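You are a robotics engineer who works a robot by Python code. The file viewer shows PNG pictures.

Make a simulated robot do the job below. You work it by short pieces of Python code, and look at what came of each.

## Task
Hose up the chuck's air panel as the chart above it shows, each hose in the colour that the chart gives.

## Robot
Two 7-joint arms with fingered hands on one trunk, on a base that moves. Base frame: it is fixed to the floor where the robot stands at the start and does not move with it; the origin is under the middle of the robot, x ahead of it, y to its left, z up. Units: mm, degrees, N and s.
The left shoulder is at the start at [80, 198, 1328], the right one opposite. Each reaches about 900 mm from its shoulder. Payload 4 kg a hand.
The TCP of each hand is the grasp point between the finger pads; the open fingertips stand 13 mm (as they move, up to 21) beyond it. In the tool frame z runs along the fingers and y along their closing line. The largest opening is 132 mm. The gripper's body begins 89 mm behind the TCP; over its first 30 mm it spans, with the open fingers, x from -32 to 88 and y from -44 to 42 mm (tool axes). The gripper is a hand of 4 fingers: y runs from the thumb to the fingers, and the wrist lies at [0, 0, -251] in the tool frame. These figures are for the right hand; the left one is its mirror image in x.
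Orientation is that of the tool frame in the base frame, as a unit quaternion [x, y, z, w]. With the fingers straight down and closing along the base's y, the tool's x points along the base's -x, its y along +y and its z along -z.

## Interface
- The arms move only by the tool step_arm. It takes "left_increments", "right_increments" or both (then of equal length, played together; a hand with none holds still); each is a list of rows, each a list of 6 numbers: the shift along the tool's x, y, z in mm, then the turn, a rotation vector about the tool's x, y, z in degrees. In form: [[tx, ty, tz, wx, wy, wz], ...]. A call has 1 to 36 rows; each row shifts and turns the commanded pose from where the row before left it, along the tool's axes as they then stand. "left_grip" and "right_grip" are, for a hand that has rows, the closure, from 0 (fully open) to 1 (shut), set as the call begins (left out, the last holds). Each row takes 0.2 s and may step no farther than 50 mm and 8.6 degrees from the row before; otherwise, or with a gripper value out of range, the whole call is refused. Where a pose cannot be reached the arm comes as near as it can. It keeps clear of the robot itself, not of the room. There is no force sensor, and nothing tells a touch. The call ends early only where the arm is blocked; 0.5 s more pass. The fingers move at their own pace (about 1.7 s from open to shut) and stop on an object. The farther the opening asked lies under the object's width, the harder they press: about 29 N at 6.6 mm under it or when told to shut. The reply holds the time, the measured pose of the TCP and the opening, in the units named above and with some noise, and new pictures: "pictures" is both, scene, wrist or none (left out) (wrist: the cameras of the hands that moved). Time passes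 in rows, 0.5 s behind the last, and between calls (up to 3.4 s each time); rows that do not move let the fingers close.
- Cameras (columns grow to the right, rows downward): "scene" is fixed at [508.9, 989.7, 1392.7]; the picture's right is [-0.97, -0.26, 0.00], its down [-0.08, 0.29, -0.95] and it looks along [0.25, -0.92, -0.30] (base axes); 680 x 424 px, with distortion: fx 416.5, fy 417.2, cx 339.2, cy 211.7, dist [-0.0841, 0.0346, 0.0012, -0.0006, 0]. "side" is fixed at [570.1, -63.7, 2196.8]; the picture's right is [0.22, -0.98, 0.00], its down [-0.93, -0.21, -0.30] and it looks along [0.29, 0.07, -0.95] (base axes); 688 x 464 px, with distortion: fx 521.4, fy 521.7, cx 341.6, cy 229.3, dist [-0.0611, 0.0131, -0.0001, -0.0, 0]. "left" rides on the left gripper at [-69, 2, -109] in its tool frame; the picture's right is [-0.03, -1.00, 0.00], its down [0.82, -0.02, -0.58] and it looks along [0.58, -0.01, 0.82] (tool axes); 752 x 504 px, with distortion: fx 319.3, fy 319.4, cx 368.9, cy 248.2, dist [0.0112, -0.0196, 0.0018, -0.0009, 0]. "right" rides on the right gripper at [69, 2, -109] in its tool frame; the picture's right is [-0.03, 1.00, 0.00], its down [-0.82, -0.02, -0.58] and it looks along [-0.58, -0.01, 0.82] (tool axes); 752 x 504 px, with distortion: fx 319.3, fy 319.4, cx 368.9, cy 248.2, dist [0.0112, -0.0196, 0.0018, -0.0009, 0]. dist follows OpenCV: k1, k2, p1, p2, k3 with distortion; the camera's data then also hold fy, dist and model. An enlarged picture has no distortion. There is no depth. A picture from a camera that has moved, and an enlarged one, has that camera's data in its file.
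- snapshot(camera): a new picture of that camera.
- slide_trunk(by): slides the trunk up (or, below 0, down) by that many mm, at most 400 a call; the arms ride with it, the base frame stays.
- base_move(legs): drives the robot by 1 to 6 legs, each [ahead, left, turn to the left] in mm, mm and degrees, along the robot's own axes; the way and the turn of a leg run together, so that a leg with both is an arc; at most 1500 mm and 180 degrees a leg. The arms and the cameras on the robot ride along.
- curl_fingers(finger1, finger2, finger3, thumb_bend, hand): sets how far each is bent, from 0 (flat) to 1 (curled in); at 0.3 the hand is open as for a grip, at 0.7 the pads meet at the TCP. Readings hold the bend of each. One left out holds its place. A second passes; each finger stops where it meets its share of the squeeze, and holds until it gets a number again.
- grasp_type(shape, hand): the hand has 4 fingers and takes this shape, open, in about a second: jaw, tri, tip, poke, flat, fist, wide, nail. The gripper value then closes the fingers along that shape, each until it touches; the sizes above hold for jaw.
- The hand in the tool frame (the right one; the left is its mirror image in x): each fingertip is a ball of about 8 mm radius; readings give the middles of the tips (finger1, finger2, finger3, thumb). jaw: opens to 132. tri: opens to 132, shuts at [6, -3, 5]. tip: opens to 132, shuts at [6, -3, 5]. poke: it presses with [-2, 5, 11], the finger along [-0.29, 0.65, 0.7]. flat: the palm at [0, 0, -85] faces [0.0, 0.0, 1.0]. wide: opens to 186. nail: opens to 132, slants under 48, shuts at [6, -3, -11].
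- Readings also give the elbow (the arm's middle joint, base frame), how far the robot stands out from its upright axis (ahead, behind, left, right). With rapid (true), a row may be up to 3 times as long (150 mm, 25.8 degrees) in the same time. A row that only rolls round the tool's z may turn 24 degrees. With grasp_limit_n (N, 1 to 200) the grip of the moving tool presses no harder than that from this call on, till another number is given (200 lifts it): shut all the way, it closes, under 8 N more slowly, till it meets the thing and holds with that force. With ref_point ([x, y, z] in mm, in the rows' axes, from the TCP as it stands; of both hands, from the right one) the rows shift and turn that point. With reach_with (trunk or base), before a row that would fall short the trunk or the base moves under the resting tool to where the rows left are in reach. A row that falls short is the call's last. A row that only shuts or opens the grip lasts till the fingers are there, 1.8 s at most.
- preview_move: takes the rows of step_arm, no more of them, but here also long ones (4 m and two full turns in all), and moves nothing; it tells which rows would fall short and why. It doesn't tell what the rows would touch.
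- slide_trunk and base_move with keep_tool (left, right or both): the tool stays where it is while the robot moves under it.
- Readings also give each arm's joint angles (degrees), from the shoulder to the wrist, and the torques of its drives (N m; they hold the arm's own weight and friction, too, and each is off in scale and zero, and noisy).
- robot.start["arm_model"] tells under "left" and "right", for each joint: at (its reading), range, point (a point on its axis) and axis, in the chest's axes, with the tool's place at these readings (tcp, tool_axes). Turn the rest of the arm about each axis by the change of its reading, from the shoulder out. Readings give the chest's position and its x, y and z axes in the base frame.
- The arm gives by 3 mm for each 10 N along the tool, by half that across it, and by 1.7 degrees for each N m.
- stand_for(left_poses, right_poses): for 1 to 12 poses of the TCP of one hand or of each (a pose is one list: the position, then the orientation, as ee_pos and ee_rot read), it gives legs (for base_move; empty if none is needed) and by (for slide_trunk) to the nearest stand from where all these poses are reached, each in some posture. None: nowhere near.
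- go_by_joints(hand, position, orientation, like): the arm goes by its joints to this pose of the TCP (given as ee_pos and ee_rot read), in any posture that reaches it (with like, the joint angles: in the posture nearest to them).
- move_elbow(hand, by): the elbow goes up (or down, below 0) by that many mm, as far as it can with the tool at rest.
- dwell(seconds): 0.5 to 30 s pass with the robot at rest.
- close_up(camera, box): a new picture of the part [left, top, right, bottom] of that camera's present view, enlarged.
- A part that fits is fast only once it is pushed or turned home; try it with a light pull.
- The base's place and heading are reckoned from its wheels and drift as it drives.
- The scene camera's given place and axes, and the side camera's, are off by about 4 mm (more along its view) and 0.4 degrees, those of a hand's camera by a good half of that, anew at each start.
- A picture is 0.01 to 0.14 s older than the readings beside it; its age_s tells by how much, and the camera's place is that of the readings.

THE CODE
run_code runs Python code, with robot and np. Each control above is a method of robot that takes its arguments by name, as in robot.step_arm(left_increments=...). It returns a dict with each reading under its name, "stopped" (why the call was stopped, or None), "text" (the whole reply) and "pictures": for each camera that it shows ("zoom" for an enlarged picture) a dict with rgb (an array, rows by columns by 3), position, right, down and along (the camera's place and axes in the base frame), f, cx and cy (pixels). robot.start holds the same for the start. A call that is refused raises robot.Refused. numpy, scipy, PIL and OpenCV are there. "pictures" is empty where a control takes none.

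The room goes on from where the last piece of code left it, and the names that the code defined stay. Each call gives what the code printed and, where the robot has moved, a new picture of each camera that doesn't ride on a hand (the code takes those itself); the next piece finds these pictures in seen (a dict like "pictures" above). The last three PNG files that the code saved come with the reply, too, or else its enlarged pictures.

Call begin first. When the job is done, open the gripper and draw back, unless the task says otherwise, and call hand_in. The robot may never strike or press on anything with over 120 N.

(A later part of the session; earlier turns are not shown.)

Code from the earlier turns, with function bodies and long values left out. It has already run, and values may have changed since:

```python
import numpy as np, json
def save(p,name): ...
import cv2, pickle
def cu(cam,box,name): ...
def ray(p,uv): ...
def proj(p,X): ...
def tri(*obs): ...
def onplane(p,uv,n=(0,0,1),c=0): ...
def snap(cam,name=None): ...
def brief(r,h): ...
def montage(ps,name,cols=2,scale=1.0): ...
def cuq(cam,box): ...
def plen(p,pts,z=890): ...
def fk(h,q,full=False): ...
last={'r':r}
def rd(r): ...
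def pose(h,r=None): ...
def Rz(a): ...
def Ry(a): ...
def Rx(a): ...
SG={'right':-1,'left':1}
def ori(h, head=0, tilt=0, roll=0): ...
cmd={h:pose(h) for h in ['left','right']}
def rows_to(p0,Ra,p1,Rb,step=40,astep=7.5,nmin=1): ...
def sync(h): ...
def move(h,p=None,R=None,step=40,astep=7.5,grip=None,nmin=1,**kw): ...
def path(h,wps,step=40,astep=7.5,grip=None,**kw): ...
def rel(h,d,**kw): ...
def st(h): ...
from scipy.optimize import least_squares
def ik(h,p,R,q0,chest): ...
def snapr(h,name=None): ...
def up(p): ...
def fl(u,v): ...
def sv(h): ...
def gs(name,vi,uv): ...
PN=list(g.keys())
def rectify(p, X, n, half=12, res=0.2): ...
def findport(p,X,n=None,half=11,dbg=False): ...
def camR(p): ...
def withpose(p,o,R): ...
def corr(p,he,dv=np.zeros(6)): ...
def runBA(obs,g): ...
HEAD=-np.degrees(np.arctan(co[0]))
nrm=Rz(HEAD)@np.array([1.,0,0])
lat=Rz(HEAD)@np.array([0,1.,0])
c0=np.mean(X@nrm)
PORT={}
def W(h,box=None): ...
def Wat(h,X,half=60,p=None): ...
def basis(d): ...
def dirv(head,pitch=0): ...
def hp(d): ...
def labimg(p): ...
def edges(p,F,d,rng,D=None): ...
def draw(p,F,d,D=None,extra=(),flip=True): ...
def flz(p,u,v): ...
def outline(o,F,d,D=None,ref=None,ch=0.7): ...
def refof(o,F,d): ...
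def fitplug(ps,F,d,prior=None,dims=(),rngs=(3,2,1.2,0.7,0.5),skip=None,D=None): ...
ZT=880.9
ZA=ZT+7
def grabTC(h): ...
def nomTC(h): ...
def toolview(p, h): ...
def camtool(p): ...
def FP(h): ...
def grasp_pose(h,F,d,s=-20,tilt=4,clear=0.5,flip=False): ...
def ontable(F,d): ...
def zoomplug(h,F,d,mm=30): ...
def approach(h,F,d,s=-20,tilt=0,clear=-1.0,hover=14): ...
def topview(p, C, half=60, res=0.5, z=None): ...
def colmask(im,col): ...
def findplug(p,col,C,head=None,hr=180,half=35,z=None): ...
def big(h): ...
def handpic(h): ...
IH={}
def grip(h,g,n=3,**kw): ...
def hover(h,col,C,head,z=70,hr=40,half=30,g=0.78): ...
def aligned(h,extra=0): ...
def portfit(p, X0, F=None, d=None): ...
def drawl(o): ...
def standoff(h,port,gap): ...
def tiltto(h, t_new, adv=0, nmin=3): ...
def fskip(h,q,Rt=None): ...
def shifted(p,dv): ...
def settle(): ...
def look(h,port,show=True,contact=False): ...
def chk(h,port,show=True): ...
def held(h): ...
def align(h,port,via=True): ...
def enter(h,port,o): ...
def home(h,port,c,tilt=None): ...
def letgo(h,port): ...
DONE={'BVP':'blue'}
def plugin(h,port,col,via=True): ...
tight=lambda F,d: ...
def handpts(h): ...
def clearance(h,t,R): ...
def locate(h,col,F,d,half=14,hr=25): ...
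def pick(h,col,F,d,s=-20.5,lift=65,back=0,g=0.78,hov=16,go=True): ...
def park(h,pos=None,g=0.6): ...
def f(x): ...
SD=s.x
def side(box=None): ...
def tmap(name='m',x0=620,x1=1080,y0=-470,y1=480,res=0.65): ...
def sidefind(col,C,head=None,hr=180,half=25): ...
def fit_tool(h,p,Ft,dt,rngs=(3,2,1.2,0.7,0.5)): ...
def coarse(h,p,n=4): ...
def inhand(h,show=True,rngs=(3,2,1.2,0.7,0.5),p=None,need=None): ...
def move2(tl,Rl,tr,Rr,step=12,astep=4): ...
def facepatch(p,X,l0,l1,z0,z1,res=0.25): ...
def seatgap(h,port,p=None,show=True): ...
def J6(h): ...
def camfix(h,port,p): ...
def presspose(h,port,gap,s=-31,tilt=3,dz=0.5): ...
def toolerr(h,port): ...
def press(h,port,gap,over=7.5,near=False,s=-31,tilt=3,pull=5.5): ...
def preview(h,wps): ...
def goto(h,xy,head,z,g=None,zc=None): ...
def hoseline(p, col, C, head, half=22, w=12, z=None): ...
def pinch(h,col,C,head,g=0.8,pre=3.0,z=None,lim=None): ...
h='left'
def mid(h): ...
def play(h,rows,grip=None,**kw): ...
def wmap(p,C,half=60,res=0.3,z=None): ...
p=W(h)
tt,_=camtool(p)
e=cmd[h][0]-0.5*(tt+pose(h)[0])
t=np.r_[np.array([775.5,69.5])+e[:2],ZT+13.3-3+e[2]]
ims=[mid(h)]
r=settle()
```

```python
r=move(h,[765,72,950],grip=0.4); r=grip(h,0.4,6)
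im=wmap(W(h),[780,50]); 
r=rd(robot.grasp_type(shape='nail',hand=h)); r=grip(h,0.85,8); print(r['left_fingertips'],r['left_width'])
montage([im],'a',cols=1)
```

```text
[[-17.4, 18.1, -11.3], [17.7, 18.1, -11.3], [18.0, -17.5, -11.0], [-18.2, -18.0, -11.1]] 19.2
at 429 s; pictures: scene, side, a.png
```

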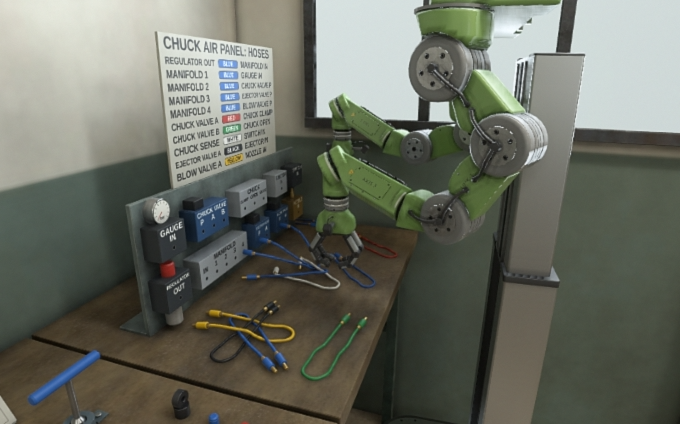

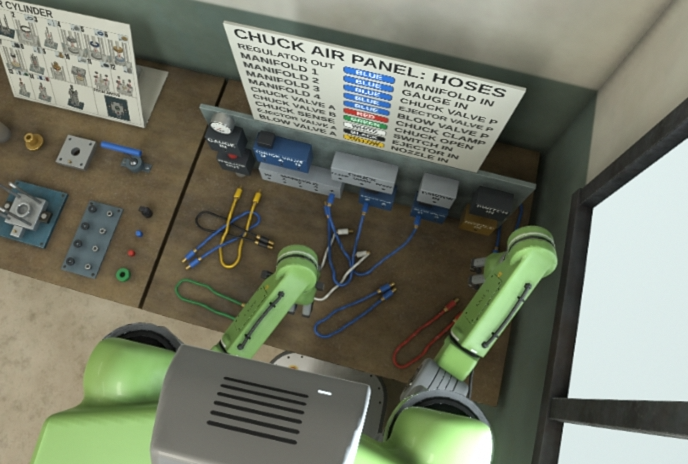

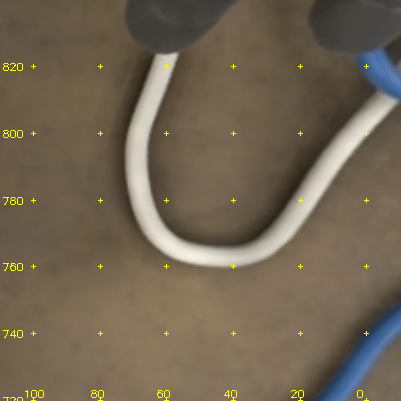

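```python
r=move(h,[763,66,895]); settle(); p=W(h); tt,_=camtool(p); e=cmd[h][0]-0.5*(tt+pose(h)[0])
r=move(h,np.r_[763.5,66,882]+e,step=5); 
for z in [880,878.5,877]:
    r=move(h,np.r_[763.5,66,z]+e,step=5); print(z,pose(h)[0],r['left_joint torques'])
ims=[mid(h)]; r=grip(h,1.0,6,grasp_limit_n=5); print(r['left_fingertips'],pose(h)[0]); ims.append(mid(h))
r=rel(h,[0,0,24],step=8); ims.append(mid(h)); print(r['left_fingertips']); montage(ims,'a',cols=3,scale=0.6)
cu('scene',[290,225,400,305],'b');
```

```text
880 [763.5  65.6 881.1] [0.71, 3.11, 9.59, 6.06, -0.24, -0.09, -0.03]
878.5 [762.6  65.3 880.4] [0.56, 3.28, 9.54, 5.82, -0.24, -0.08, 0.0]
877 [763.   66.6 878.1] [0.99, 3.33, 9.77, 5.84, -0.2, -0.04, -0.03]
[[-18.3, 4.6, -9.0], [18.3, 7.2, -9.8], [18.4, -7.7, -9.8], [-17.7, -6.0, -10.0]] [763.1  65.7 879.6]
[[-18.3, 4.6, -9.0], [18.3, 7.2, -9.8], [18.4, -7.7, -9.8], [-17.7, -6.0, -10.0]]
at 436 s; pictures: scene, side, a.png, b.png
```

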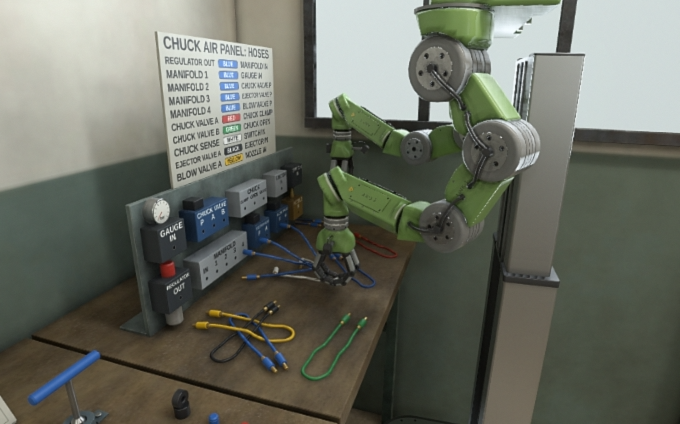

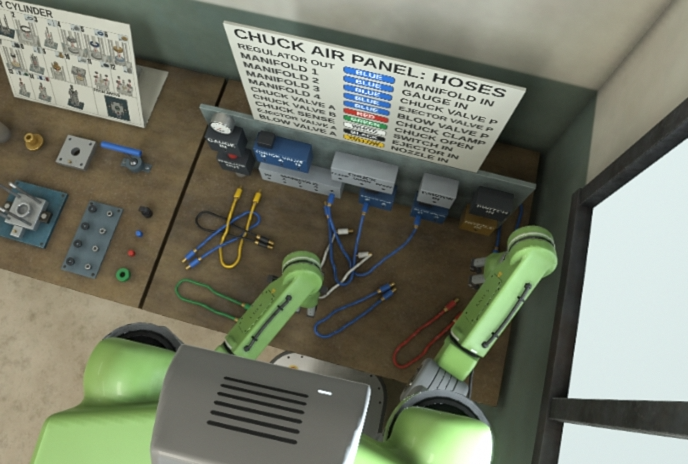

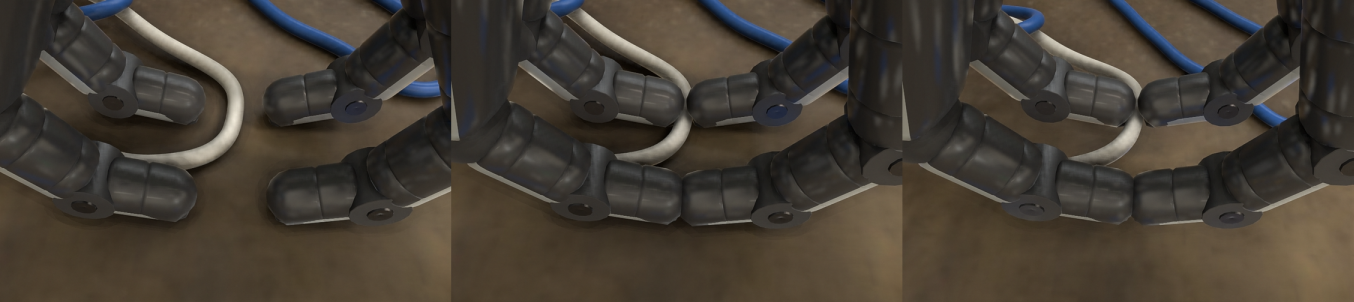

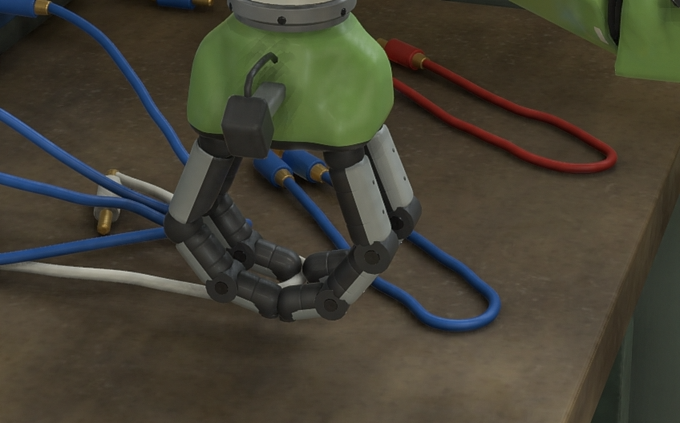

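```python
Rb=Ry(20)@ori(h,-90,0); print(Rb[:,2])
preview(h,[([700,70,925],ori(h,-90)),([600,80,945],Rb)])
r=path(h,[([710,70,920],Ry(8)@ori(h,-90),10),([600,80,945],Rb,10)],astep=3); st(h); print(r['left_fingertips'])
cu('scene',[250,220,420,335],'b');
```

```text
[-0.34  0.   -0.94]
every row is in reach
left fingertips at the last pose, as now bent (base frame): [[597.0, 98.0, 956.0], [594.0, 62.0, 958.0], [609.0, 62.0, 953.0], [607.0, 98.0, 953.0]]
left pos [598.3  80.3 945.1] err [-1.7  0.3  0.1] rot err [0.01 0.03 0.08] w 0.0 q [-35.6, -67.6, 72.9, 91.6, 73.2, -148.7, -80.4] elbow [432.4, 259.1, 1180.8]
[[-18.3, 4.6, -9.0], [18.3, 7.2, -9.8], [18.4, -7.7, -9.8], [-17.7, -6.0, -10.0]]
at 440 s; pictures: scene, side, b.png
```

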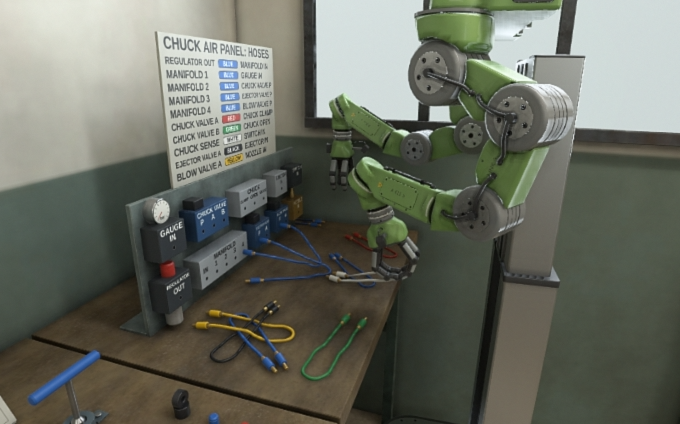

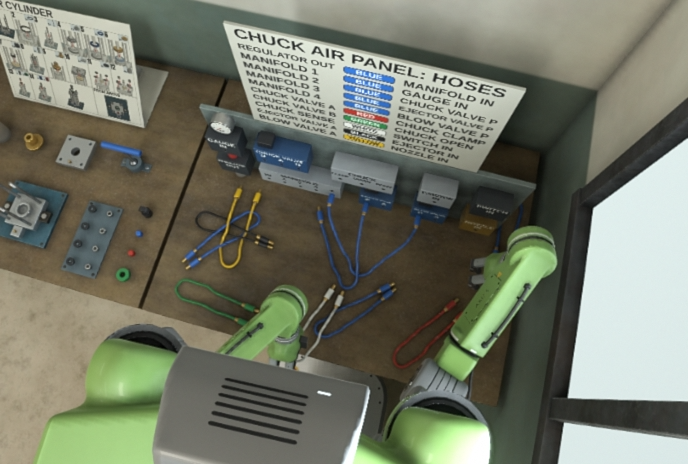

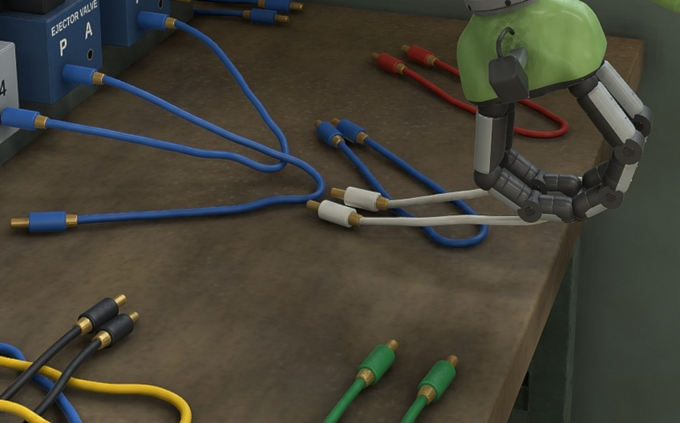

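```python
wps=[([640,80,990],Ry(15)@ori(h,-90)),([710,75,1010],Ry(3)@ori(h,-45)),([750,70,1000],ori(h,5))]
preview(h,wps)
r=path(h,[w+(12,) for w in wps],astep=4); st(h); print(r['left_fingertips'])
cu('scene',[200,220,400,370],'b');
```

```text
every row is in reach
left fingertips at the last pose, as now bent (base frame): [[731.0, 63.0, 1010.0], [767.0, 63.0, 1011.0], [766.0, 79.0, 1011.0], [730.0, 74.0, 1011.0]]
left pos [ 747.1   70.6 1000.4] err [-2.9  0.6  0.4] rot err [-0.12  0.22  0.27] w 0.0 q [-28.9, -61.4, 88.4, 80.8, 52.6, -137.9, -3.5] elbow [482.9, 220.3, 1191.3]
[[-18.3, 4.6, -9.0], [18.3, 7.2, -9.8], [17.4, -7.7, -9.3], [-17.7, -6.0, -10.0]]
at 447 s; pictures: scene, side, b.png
```

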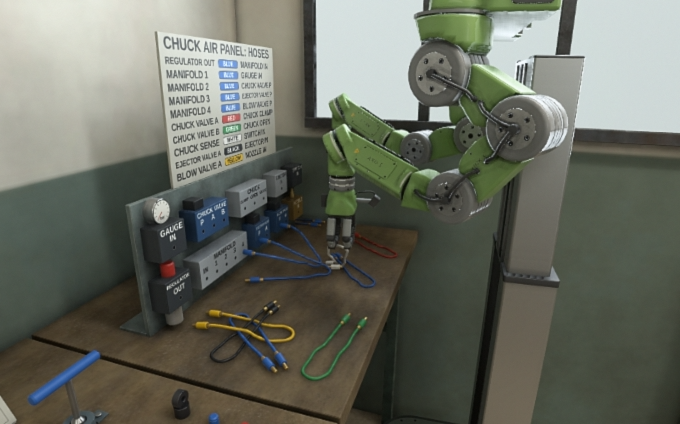

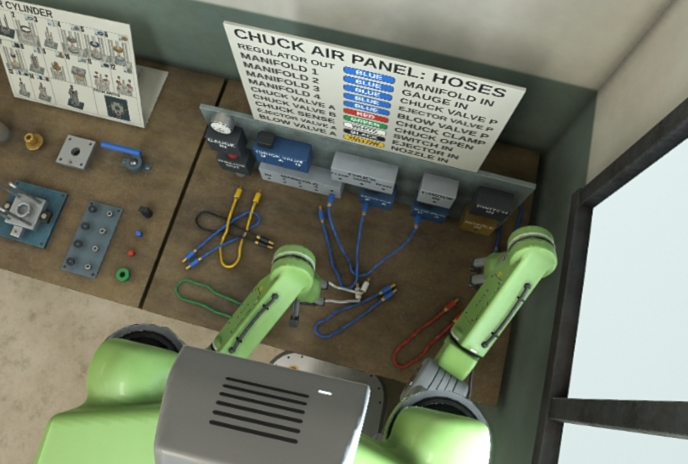

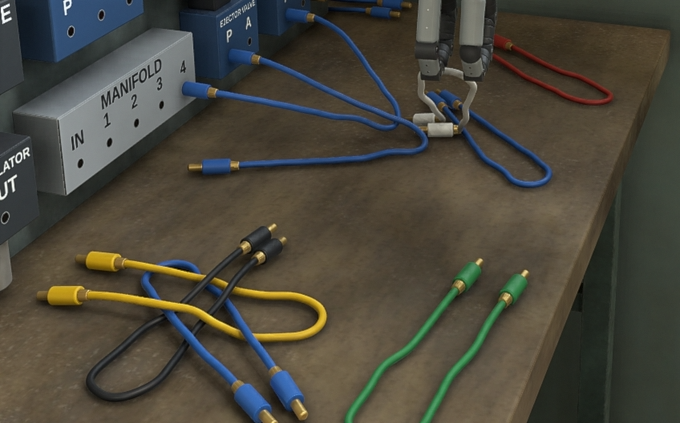

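```python
r=path(h,[([745,160,950],ori(h,0),12),([745,255,900],None,12),([745,262,888],None,6)]); 
r=grip(h,0.72,5,grasp_limit_n=200); r=rel(h,[10,0,70],step=15); r=rd(robot.grasp_type(shape='jaw',hand=h)); 
path(h,[([850,262,1000],None)],grip=0.6); park(h); tmap(res=0.8)
```

```text
NOTE ["stopped in row 16 (left hand): the arm was blocked (arm near the robot's body); the commanded pose is now the measured one"]
Traceback (most recent call last):
  File "code60", line 1, in <module>
    r=path(h,[([745,160,950],ori(h,0),12),([745,255,900],None,12),([745,262,888],None,6)]);
  File "code6", line 51, in path
    cmd[h]=(p0,Ra); return play(h,rows,grip,**kw)
                           ~~~~^^^^^^^^^^^^^^^^^^
  File "code52", line 9, in play
    sync(h); raise RuntimeError('move ended early: %s'%r['stopped'])
             ^^^^^^^^^^^^^^^^^^^^^^^^^^^^^^^^^^^^^^^^^^^^^^^^^^^^^^^
RuntimeError: move ended early: stopped in row 16 (left hand): the arm was blocked (arm near the robot's body); the commanded pose is now the measured one
at 451 s; pictures: scene, side
```

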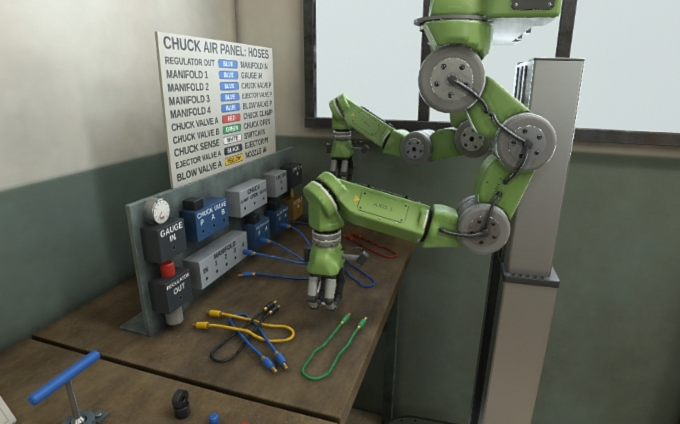

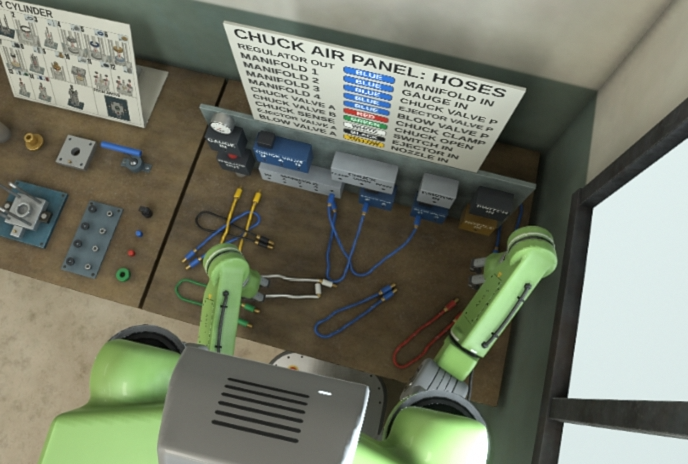

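```python
st(h)
r=path(h,[([755,215,905],None,6),([755,215,888],None,6)]); 
r=grip(h,0.72,5,grasp_limit_n=200); r=rel(h,[25,0,70],step=15); 
path(h,[([860,215,990],None)]); r=rd(robot.grasp_type(shape='jaw',hand=h)); grip(h,0.6,4); park(h); tmap(res=0.8)
```

```text
left pos [742.9 216.7 919.7] err [0. 0. 0.] rot err [0. 0. 0.] w 0.0 q [4.7, -52.5, 58.7, 98.0, 48.0, -131.5, -46.7] elbow [436.4, 192.1, 1131.1]
at 464 s; pictures: scene, side, m.png
```

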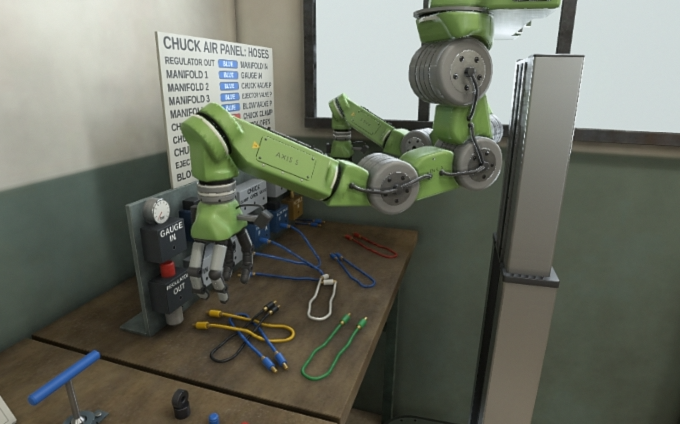

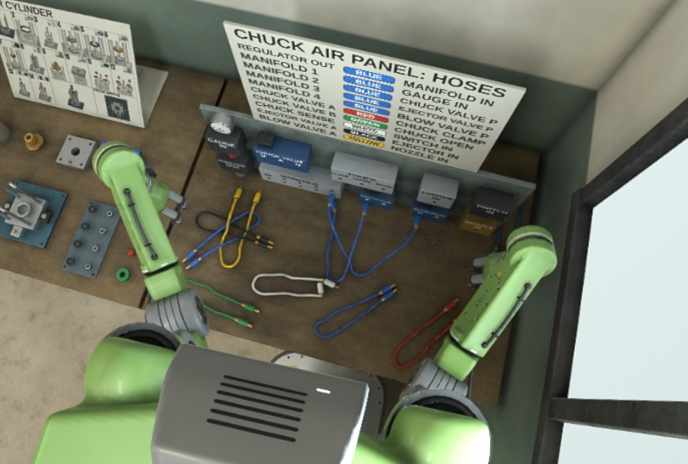

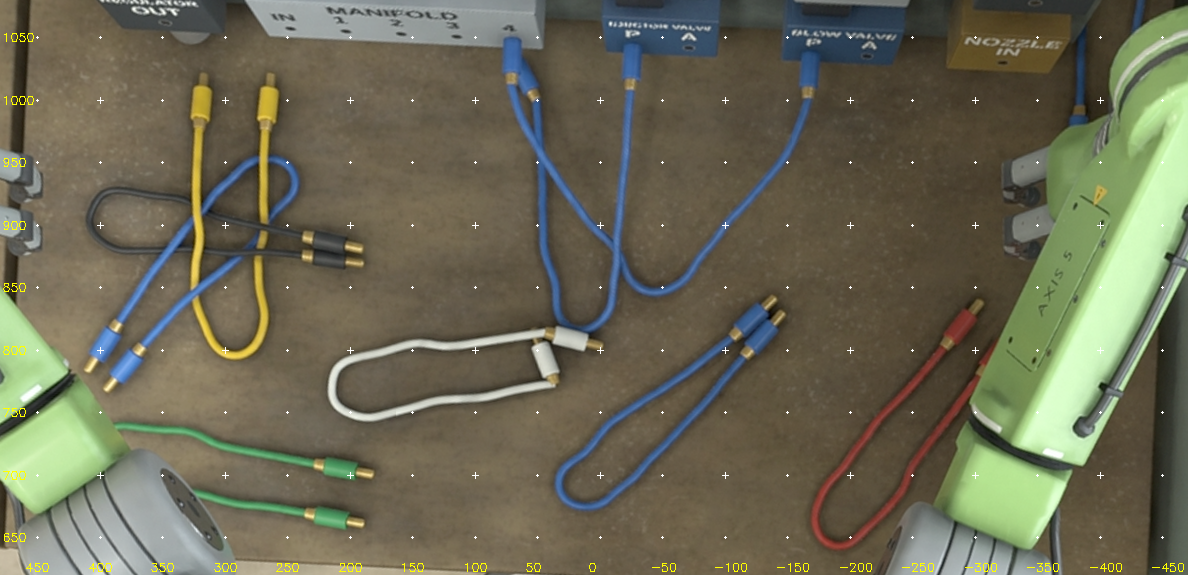

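```python
h='left'
path(h,[([870,300,1010],None),([868,47,985],ori(h,0))],grip=0.78); r=move(h,[868,47,925],step=20); settle()
p=W(h); tt,_=camtool(p); e=cmd[h][0]-0.5*(tt+pose(h)[0]); ims=[mid(h)]
zt=ZT+13.6+e[2]
r=move(h,[868+e[0],47+e[1],zt],step=6); ims.append(mid(h))
r=move(h,[868+e[0],120+e[1],zt],ori(h,45),step=8,astep=4); st(h); ims.append(up(W(h))); montage(ims,'a',cols=3,scale=0.6)
```

```text
left pos [867.4 118.9 894.8] err [-1.47  1.41  2.33] rot err [-0.42 -0.18  0.03] w 29.1 q [-12.7, -33.2, 77.3, 46.7, 35.9, -110.1, 3.1] elbow [567.8, 188.2, 1177.2]
at 474 s; pictures: scene, side, a.png
```

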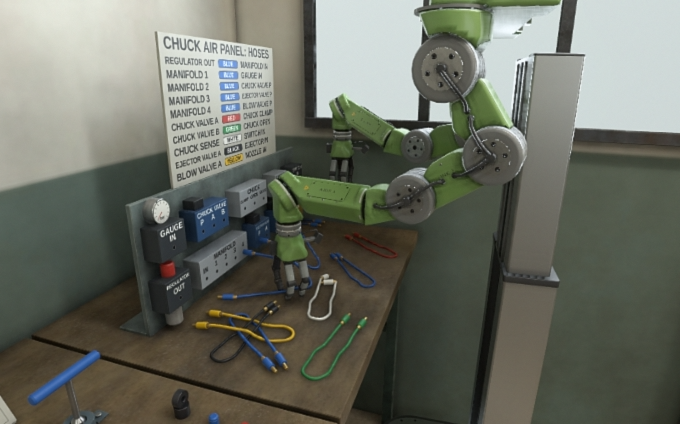

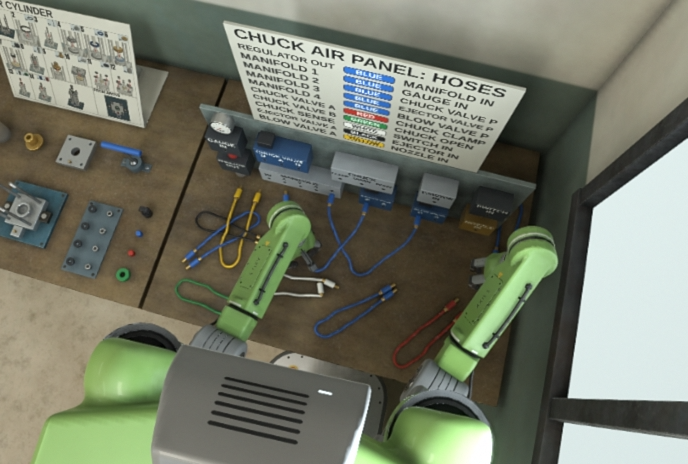

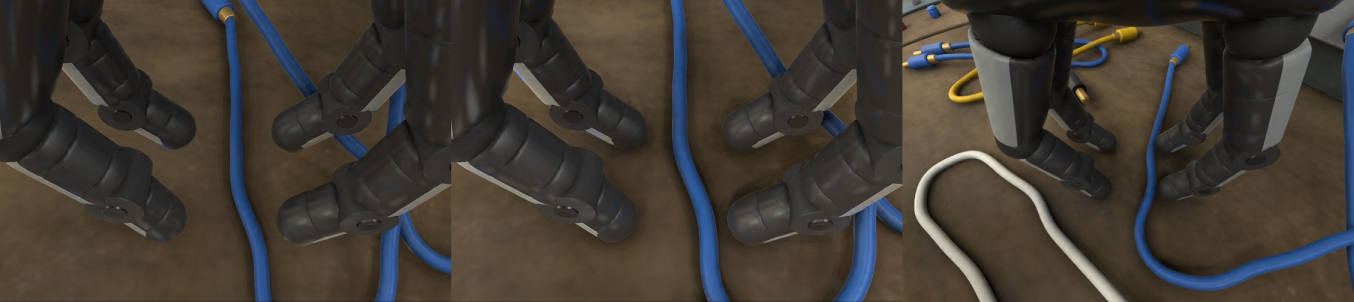

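```python
p=W(h); F,d,sc=findplug(p,'blue',[985,185],15,50,40); print(F,hp(d)[0],sc)
zt+=1.5
r=path(h,[([868,120,zt],None),([915,160,zt],ori(h,35),8)],astep=3); p=W(h); F,d,sc=findplug(p,'blue',F-13*d,15,50,45); print(F,hp(d)[0],sc); st(h)
montage([draw(p,F,d)],'a',cols=1)
```

```text
[1026.43  194.8   887.9 ] 17.000000000000004 1.31133407478606
[1062.5   218.73  887.9 ] 1.0 0.7294609097779945
left pos [913.5 162.  896. ] err [-1.5   2.    2.03] rot err [-0.04 -0.25  0.02] w 29.3 q [-5.3, -22.0, 71.5, 41.9, 36.1, -110.8, -14.0] elbow [607.3, 190.0, 1177.6]
at 476 s; pictures: scene, side, a.png
```

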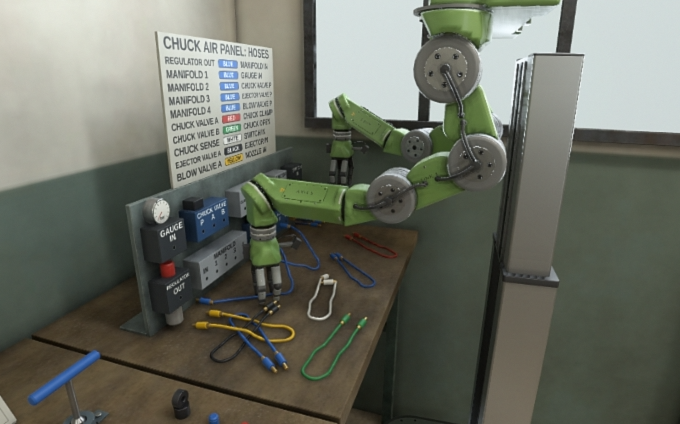

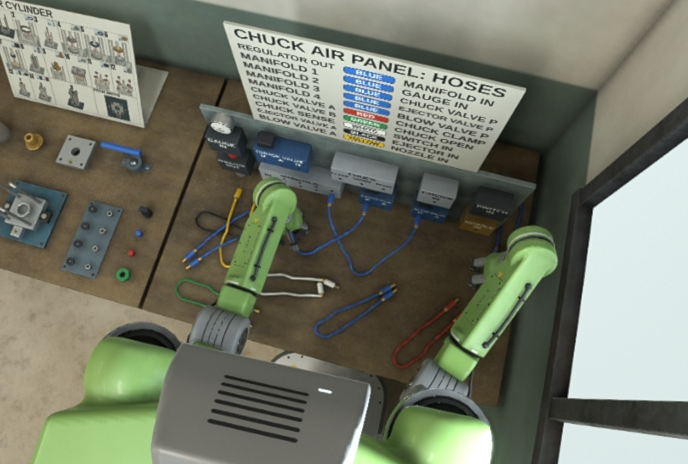

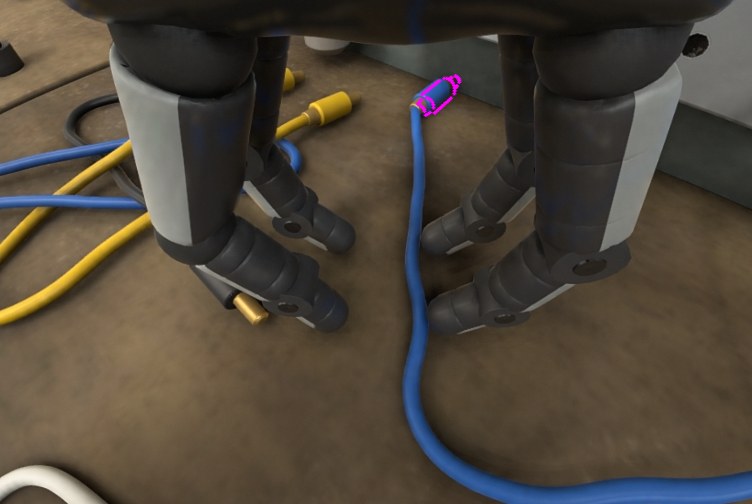

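```python
def plugnow(h,C,head=15,half=60):
    p=W(h); F,d,sc=findplug(p,'blue',C,head,70,half); print('plug',F[:2],round(hp(d)[0]),round(sc,2),'hand',cmd[h][0][:2]); return F,d,p
r=move(h,[850,130,zt],ori(h,45),step=8,astep=3); F,d,p=plugnow(h,[980,200]); ims=[up(p)]
r=move(h,[825,100,zt+14],ori(h,45),step=8,astep=3); F,d,p=plugnow(h,F); ims.append(up(p))
montage(ims,'a',scale=0.7)
```

```text
plug [997.   200.73] 1 1.3 hand [850. 130.]
plug [959.98 176.05] -3 1.21 hand [825. 100.]
at 480 s; pictures: scene, side, a.png
```

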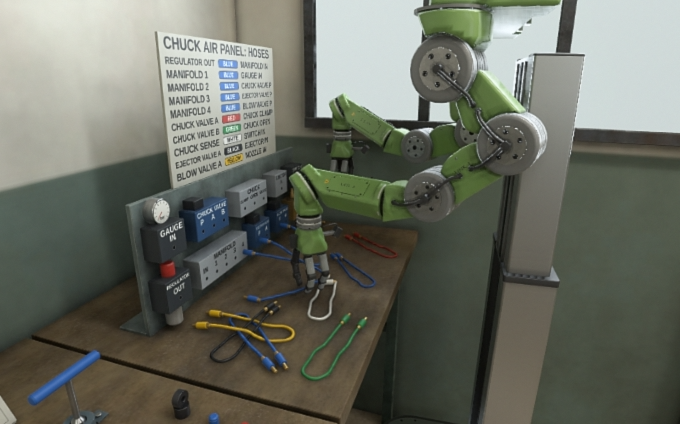

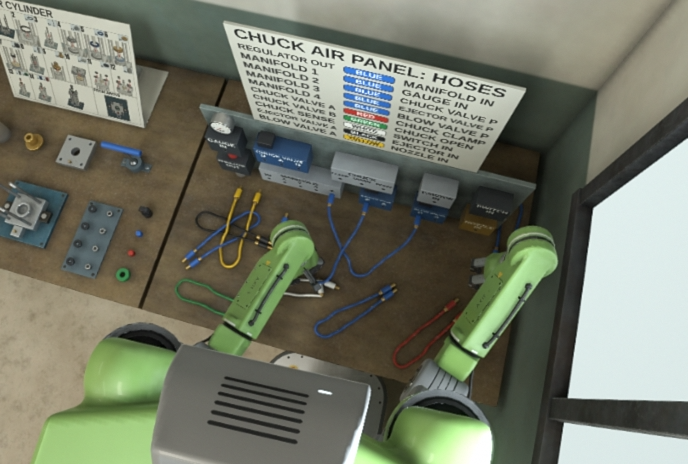

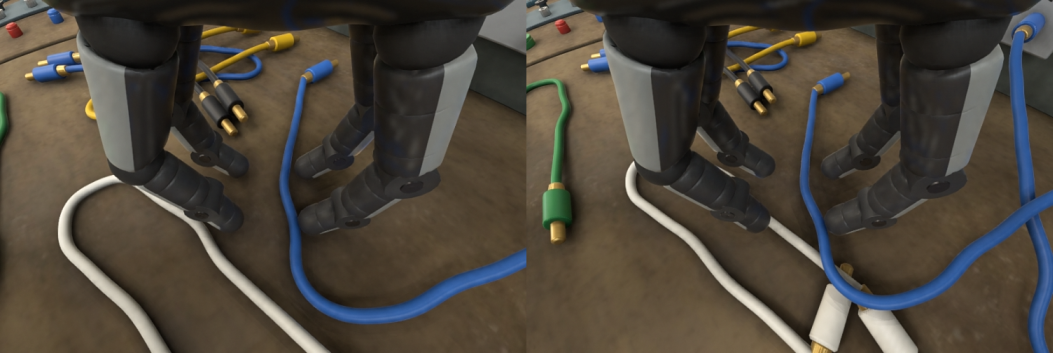

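```python
for xy,hd in [((828,82),42),((832,64),35),((836,48),25)]:
    r=move(h,[xy[0],xy[1],zt+14],ori(h,hd),step=3,astep=2); F,d,p=plugnow(h,F)
montage([up(p)],'a',cols=1,scale=0.7)
```

```text
plug [960.88 165.96] -7 1.21 hand [828.  82.]
plug [958.87 151.28] -3 1.23 hand [832.  64.]
plug [958.35 139.1 ] -3 1.29 hand [836.  48.]
at 486 s; pictures: scene, side, a.png
```

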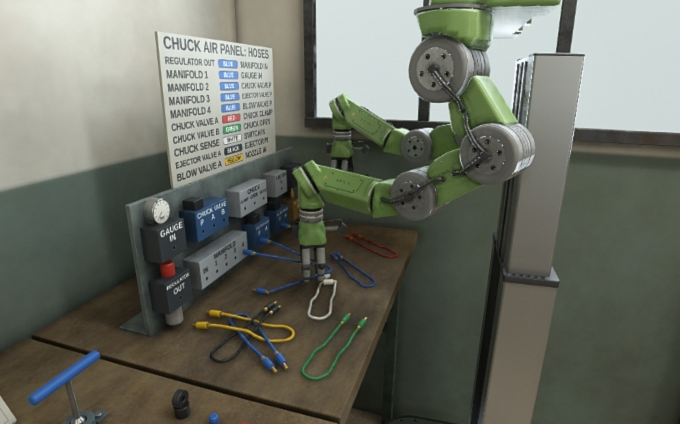

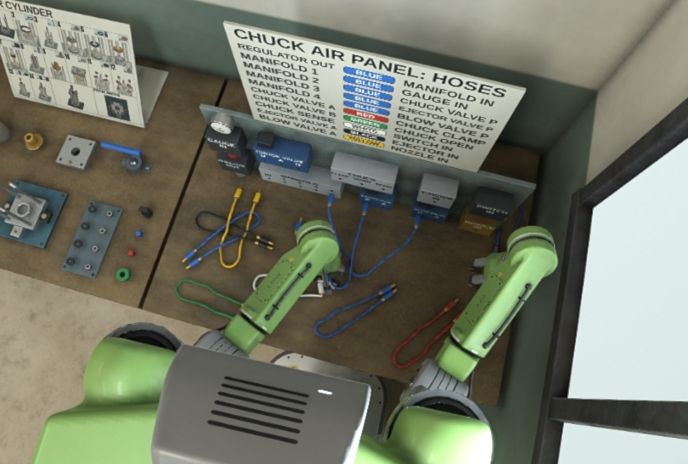

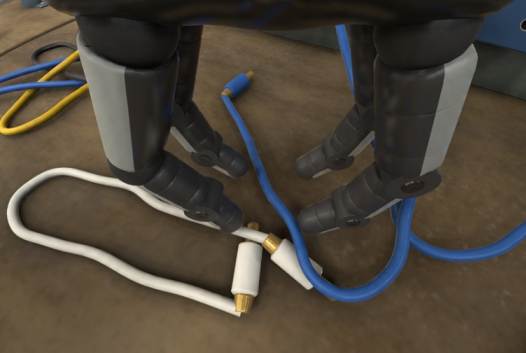

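```python
for xy,hd in [((840,38),25)]:
    r=move(h,[xy[0],xy[1],zt+14],ori(h,hd),step=3,astep=2); F,d,p=plugnow(h,F)
r=rel(h,[0,0,40],step=5); F,d,p=plugnow(h,F); r=move(h,[900,120,970],ori(h,5),step=20); F,d,p=plugnow(h,F)
montage([draw(p,F,d)],'a',cols=1,scale=0.7)
```

```text
plug [958.25 115.02] -7 1.31 hand [840.  38.]
plug [958.23 116.84] -3 1.38 hand [840.  38.]
plug [954.64 113.25] -7 1.56 hand [900. 120.]
at 491 s; pictures: scene, side, a.png
```

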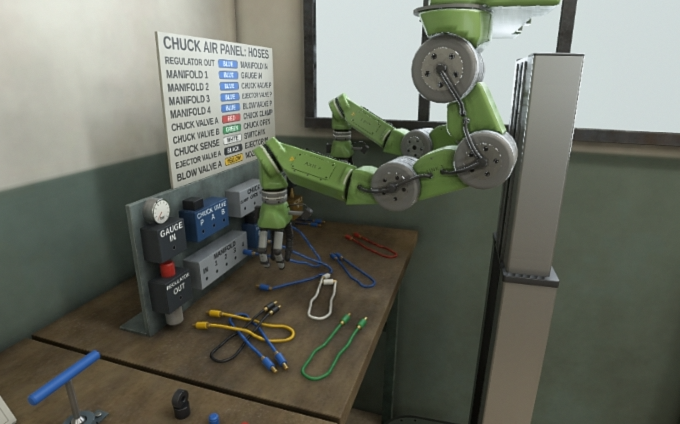

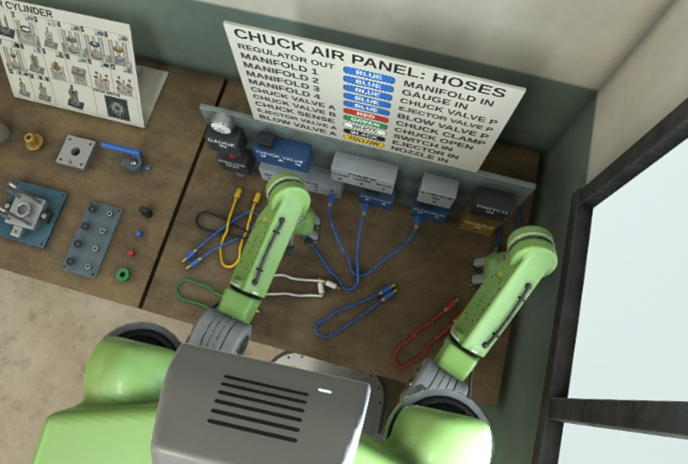

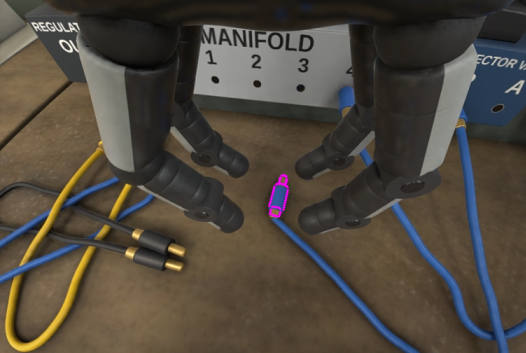

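```python
LIM=10
def pick(h,col,F,d,s=-20.5,lift=65,back=0,g=0.78,hov=16,go=True,dh=0,pre=2.0,lim=None):
    lim=lim or LIM
    def gp(F,d):
        hd=hp(d)[0]; R=ori(h,hd+dh,0); c=F+s*dirv(hd); c[2]=ZT+8-pre; return c-R@FP(h),R
    t,R=gp(F,d); cl=clearance(h,t,R); bk=max(0,12-cl)*nrm
    if go:
        r=move(h,np.r_[(t-bk)[:2],max(cmd[h][0][2],t[2]+hov)],R,step=30,grip=g); r=move(h,t+[0,0,hov+1]-bk,R,step=25); settle()
    p,F,d,inl=locate(h,col,F,d); tt,Rt=camtool(p); print(' plug',F,np.array(hp(d)),'inl',inl)
    im0=draw(p,F,d)[:,176:576]
    if inl<0.6: montage([im0],'a',cols=1); raise RuntimeError('poor plug fit')
    t,R=gp(F,d); t[2]+=np.clip(F[2]-ZA,-1,1); cl=clearance(h,t,R)
    if cl<1.5: raise RuntimeError('too near the panel %.1f'%cl)
    r=path(h,[(cmd[h][0]+np.r_[(t-tt)[:2],0],R),(cmd[h][0]+t-tt,R,6)])
    IH[h]=(np.array([SG[h]*(18-s),0,6.5]),np.array([SG[h],0,0.]))
    r=grip(h,1.0,8,grasp_limit_n=lim); inhand(h)
    back=max(back,max(0,30-cl)); p0=cmd[h][0]
    r=path(h,[(p0+[0,0,12],None,4),(p0+[0,0,22]-back*nrm,None,8),(p0+[0,0,lift]-back*nrm,None,10)])
    r=rd(robot.dwell(seconds=1.5)); p,F,d,inl=inhand(h); print(' tips',np.array(r[h+'_fingertips'])[:,1:].ravel())
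    ims=[im0,draw(p,F,d)[:,176:576]]
    if not held(h) or inl<0.45: montage(ims,'a'); raise RuntimeError('not held well')
    return ims
ims=pick(h,'blue',F,d,dh=25,g=0.74,lift=60)
for i in range(2): r=rd(robot.dwell(seconds=5)); inhand(h)
montage(ims,'a',cols=2,scale=0.7)
```

```text
plug [953.18 114.77 887.61] [-6.67 -0.08] inl 0.94
 in tool [37.95  7.75  8.31] yaw,pitch [12.83 -0.15] inl 0.86
 in tool [39.42  3.51  8.43] yaw,pitch [ 3.87 -1.19] inl 0.72
 tips [ 11.8   6.3  10.5   4.4 -11.9   4.5  -6.3   6.8]
 in tool [39.38  3.52  8.39] yaw,pitch [ 3.86 -1.2 ] inl 0.75
 in tool [39.4   3.52  8.42] yaw,pitch [ 3.85 -1.26] inl 0.73
at 511 s; pictures: scene, side, a.png
```

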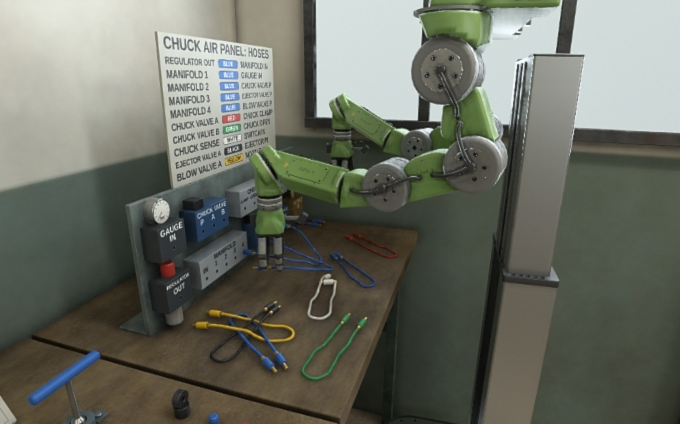

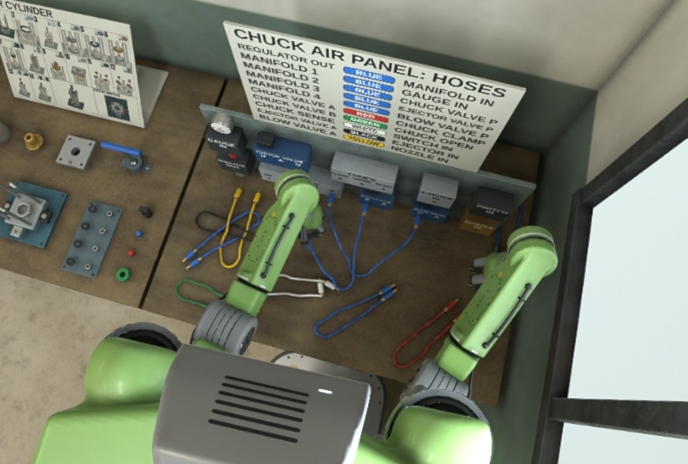

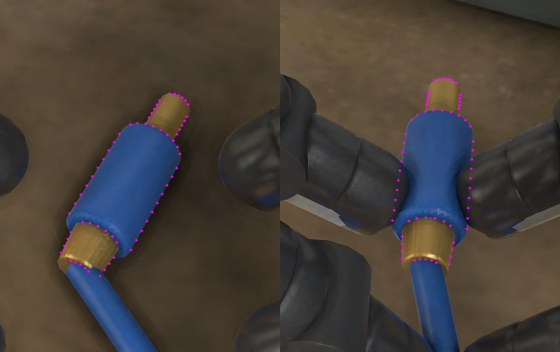

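```python
def plugin(h,port,col,via=True):
    o=align(h,port,via); ok,c,ims=enter(h,port,o)
    if not ok: montage(ims,'a',cols=4,scale=0.7); raise RuntimeError('did not enter')
    t0=hp(cmd[h][1]@np.array([SG[h],0,0]))[1]; low=(PORT[port][2]<1000 and port!='M3') or port=='GAUGE'
    tiltto(h,max(t0,4.5) if low else t0,c['gap']-c['give']-1.0,nmin=5); settle(); c=chk(h,port)
    rel(h,-max(0,c['give']-0.5)*nrm,nmin=2); grip(h,0.81,4,grasp_limit_n=200)
    gap,im=seatgap(h,port,handpic(h))
    if gap>7: montage(ims+[im],'a',cols=4,scale=0.7); raise RuntimeError('not far enough in')
    g_,ims2=press(h,port,max(gap-0.5,0),near=True)
    if g_>1.05: g_,ims2=press(h,port,g_-0.5,over=9.5)
    if g_<=1.05: DONE[port]=(col,round(float(g_),2))
    else: print('NOT HOME')
    return ims+[ims2[-1]]
ims=plugin(h,'M3','blue'); montage(ims,'a',cols=len(ims),scale=0.6)
```

```text
in tool [39.18  3.52  8.19] yaw,pitch [ 4.   -1.29] inl 0.73
 look gap 14.6 lat -1.69 up -1.64 | yaw 0.2 pitch 0.0 | rim 48 sc 0.89 inl 0.73 [39.14  3.5   8.22]
 look gap 7.8 lat -0.65 up -0.34 | yaw 0.2 pitch 0.1 | rim 39 sc 0.86 inl 0.72 [39.21  3.5   8.27]
 look gap 5.9 lat -0.20 up -0.03 | yaw 0.3 pitch 0.1 | rim 34 sc 0.85 inl 0.73 [39.23  3.5   8.27]
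 chk gap 9.6 (10.2) lat -0.7 up 0.2 | pitch 0.4 give 1.2 J6 0.36 inl 0.55
 chk gap 5.3 (5.6) lat 0.4 up 0.4 | pitch -0.8 give 3.1 J6 1.07 inl 0.52
 M3 seat gap 4.64 lat -0.20 | match 0.61 inl 0.70
 press J6 -0.11 [0.4, 1.33, 2.48, -0.69] gaps [ 4.88  0.15 -0.11  0.67] tips [  6.3   4.3 -12.6  -4.1]
 M3 seat gap 0.37 lat -0.20 | match 0.96 inl 0.72
at 534 s; pictures: scene, side, a.png
```

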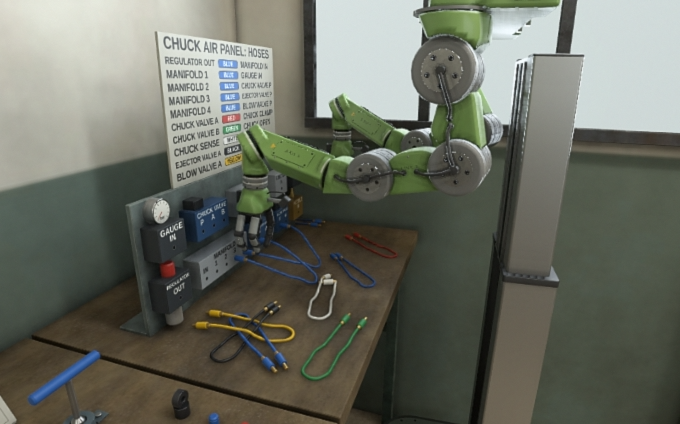

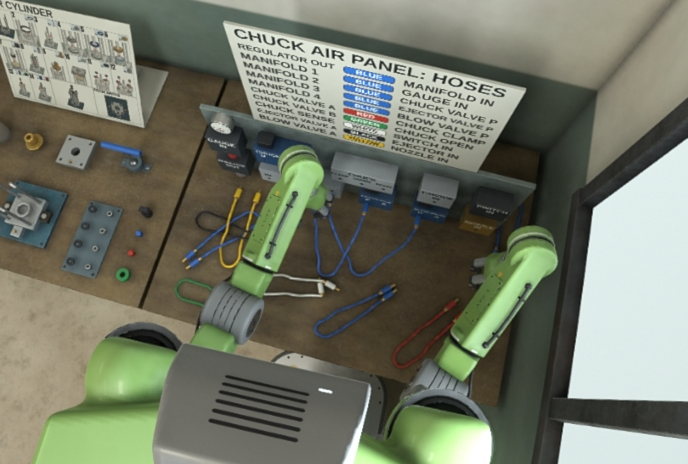

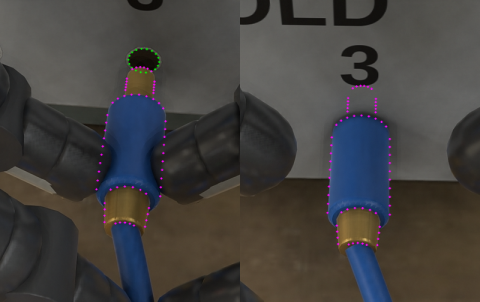

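```python
park('left'); tmap(x0=720,x1=1040,y0=130,y1=440,res=0.42); print(DONE)
```

```text
{'BVP': 'blue', 'M4': 'blue', 'EVP': 'blue', 'M3': ('blue', 0.37)}
at 537 s; pictures: scene, side, m.png
```

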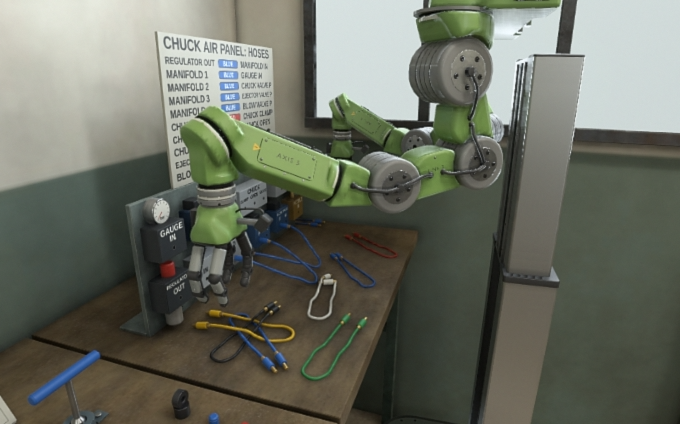

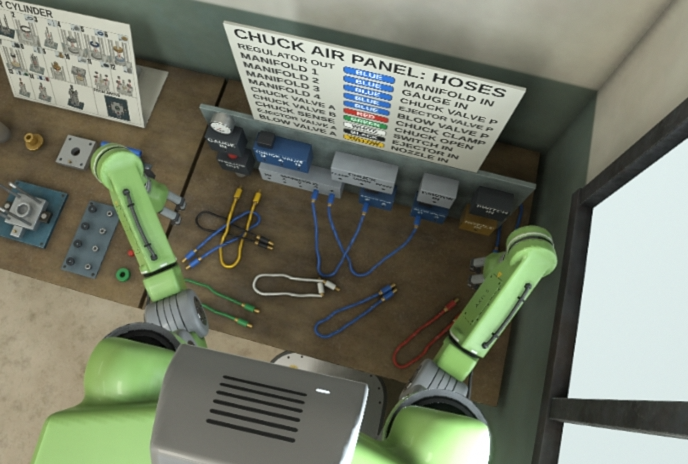

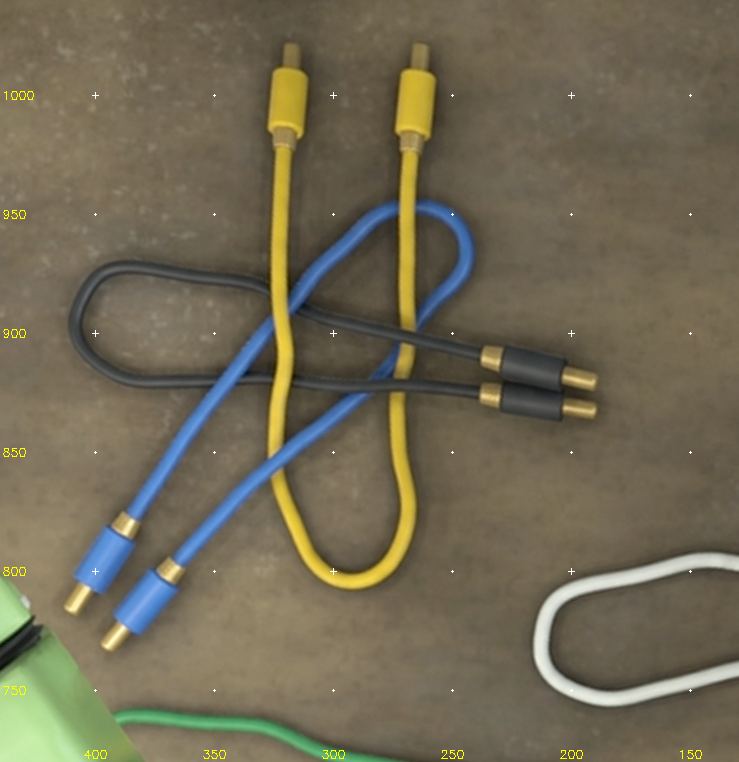

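```python
r=rd(robot.base_move(legs=[[-90,0,0]])); print(r['stopped'],r['robot x, y, heading']); sync('left'); sync('right')
def resurvey(spots):
    global nrm,lat,HEAD,c0,SD
    V=[]
    for h,pos,hd,t in spots:
        move(h,pos,ori(h,hd,t),grip=0.2); settle(); settle(); p=W(h); tt,_=camtool(p); V.append(shifted(p,0.5*(pose(h)[0]-tt)))
    ctr=np.array([1020,0,0.]); x=np.zeros(4); dvs=np.zeros((len(V),3))
    def T(X,x): return (X-ctr)@Rz(x[3]).T+ctr+x[:3]
    for half in (14,8):
        ob=[]
        for i,p in enumerate(V):
            q=shifted(p,dvs[i])
            for k in PN:
                if k in DONE: continue
                X=T(PORT[k],x); d=X-q['position']
                if d@q['along']<50 or abs(d@q['right'])/(d@q['along'])>1.0: continue
                uv=proj(q,X)
                if not(20<uv[0]<730 and 20<uv[1]<470): continue
                uv,sc,rad=findport(q,X,half=half)
                if sc>0.73: ob.append((i,k,uv))
        def f(y):
            dd=y[4:].reshape(-1,3); return np.r_[np.concatenate([(proj(shifted(V[i],dd[i]),T(PORT[k],y[:4]))-uv)/0.4 for i,k,uv in ob]),y[4:]/0.6]
        s=least_squares(f,np.zeros(4+3*len(V)),loss='soft_l1'); x=s.x[:4]; dvs=s.x[4:].reshape(-1,3)
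    print('shift',x,'obs',len(ob),[sum(o[0]==i for o in ob) for i in range(len(V))],'rms px',0.4*np.sqrt(np.mean(s.fun[:2*len(ob)]**2)),'cam dv',dvs.std(0))
    return x,T,ctr
x,T,ctr=resurvey([('left',[900,330,1060],0,20),('left',[920,290,1010],0,20),('left',[910,200,1060],0,20),('left',[925,230,1030],0,15),('left',[900,270,1080],0,20),
  ('right',[890,-300,1060],0,20),('right',[900,-250,1020],0,20),('right',[900,-180,1060],0,20),('right',[900,-60,1060],0,20),('right',[900,-10,1070],0,20)])
```

```text
None [346.0, 1.9, 0.2]
shift [ 1.46 -0.77 -0.18 -0.07] obs 43 [5, 3, 7, 3, 7, 2, 3, 3, 5, 5] rms px 0.13023084817237243 cam dv [0.43 0.83 0.41]
at 562 s; pictures: scene, side
```

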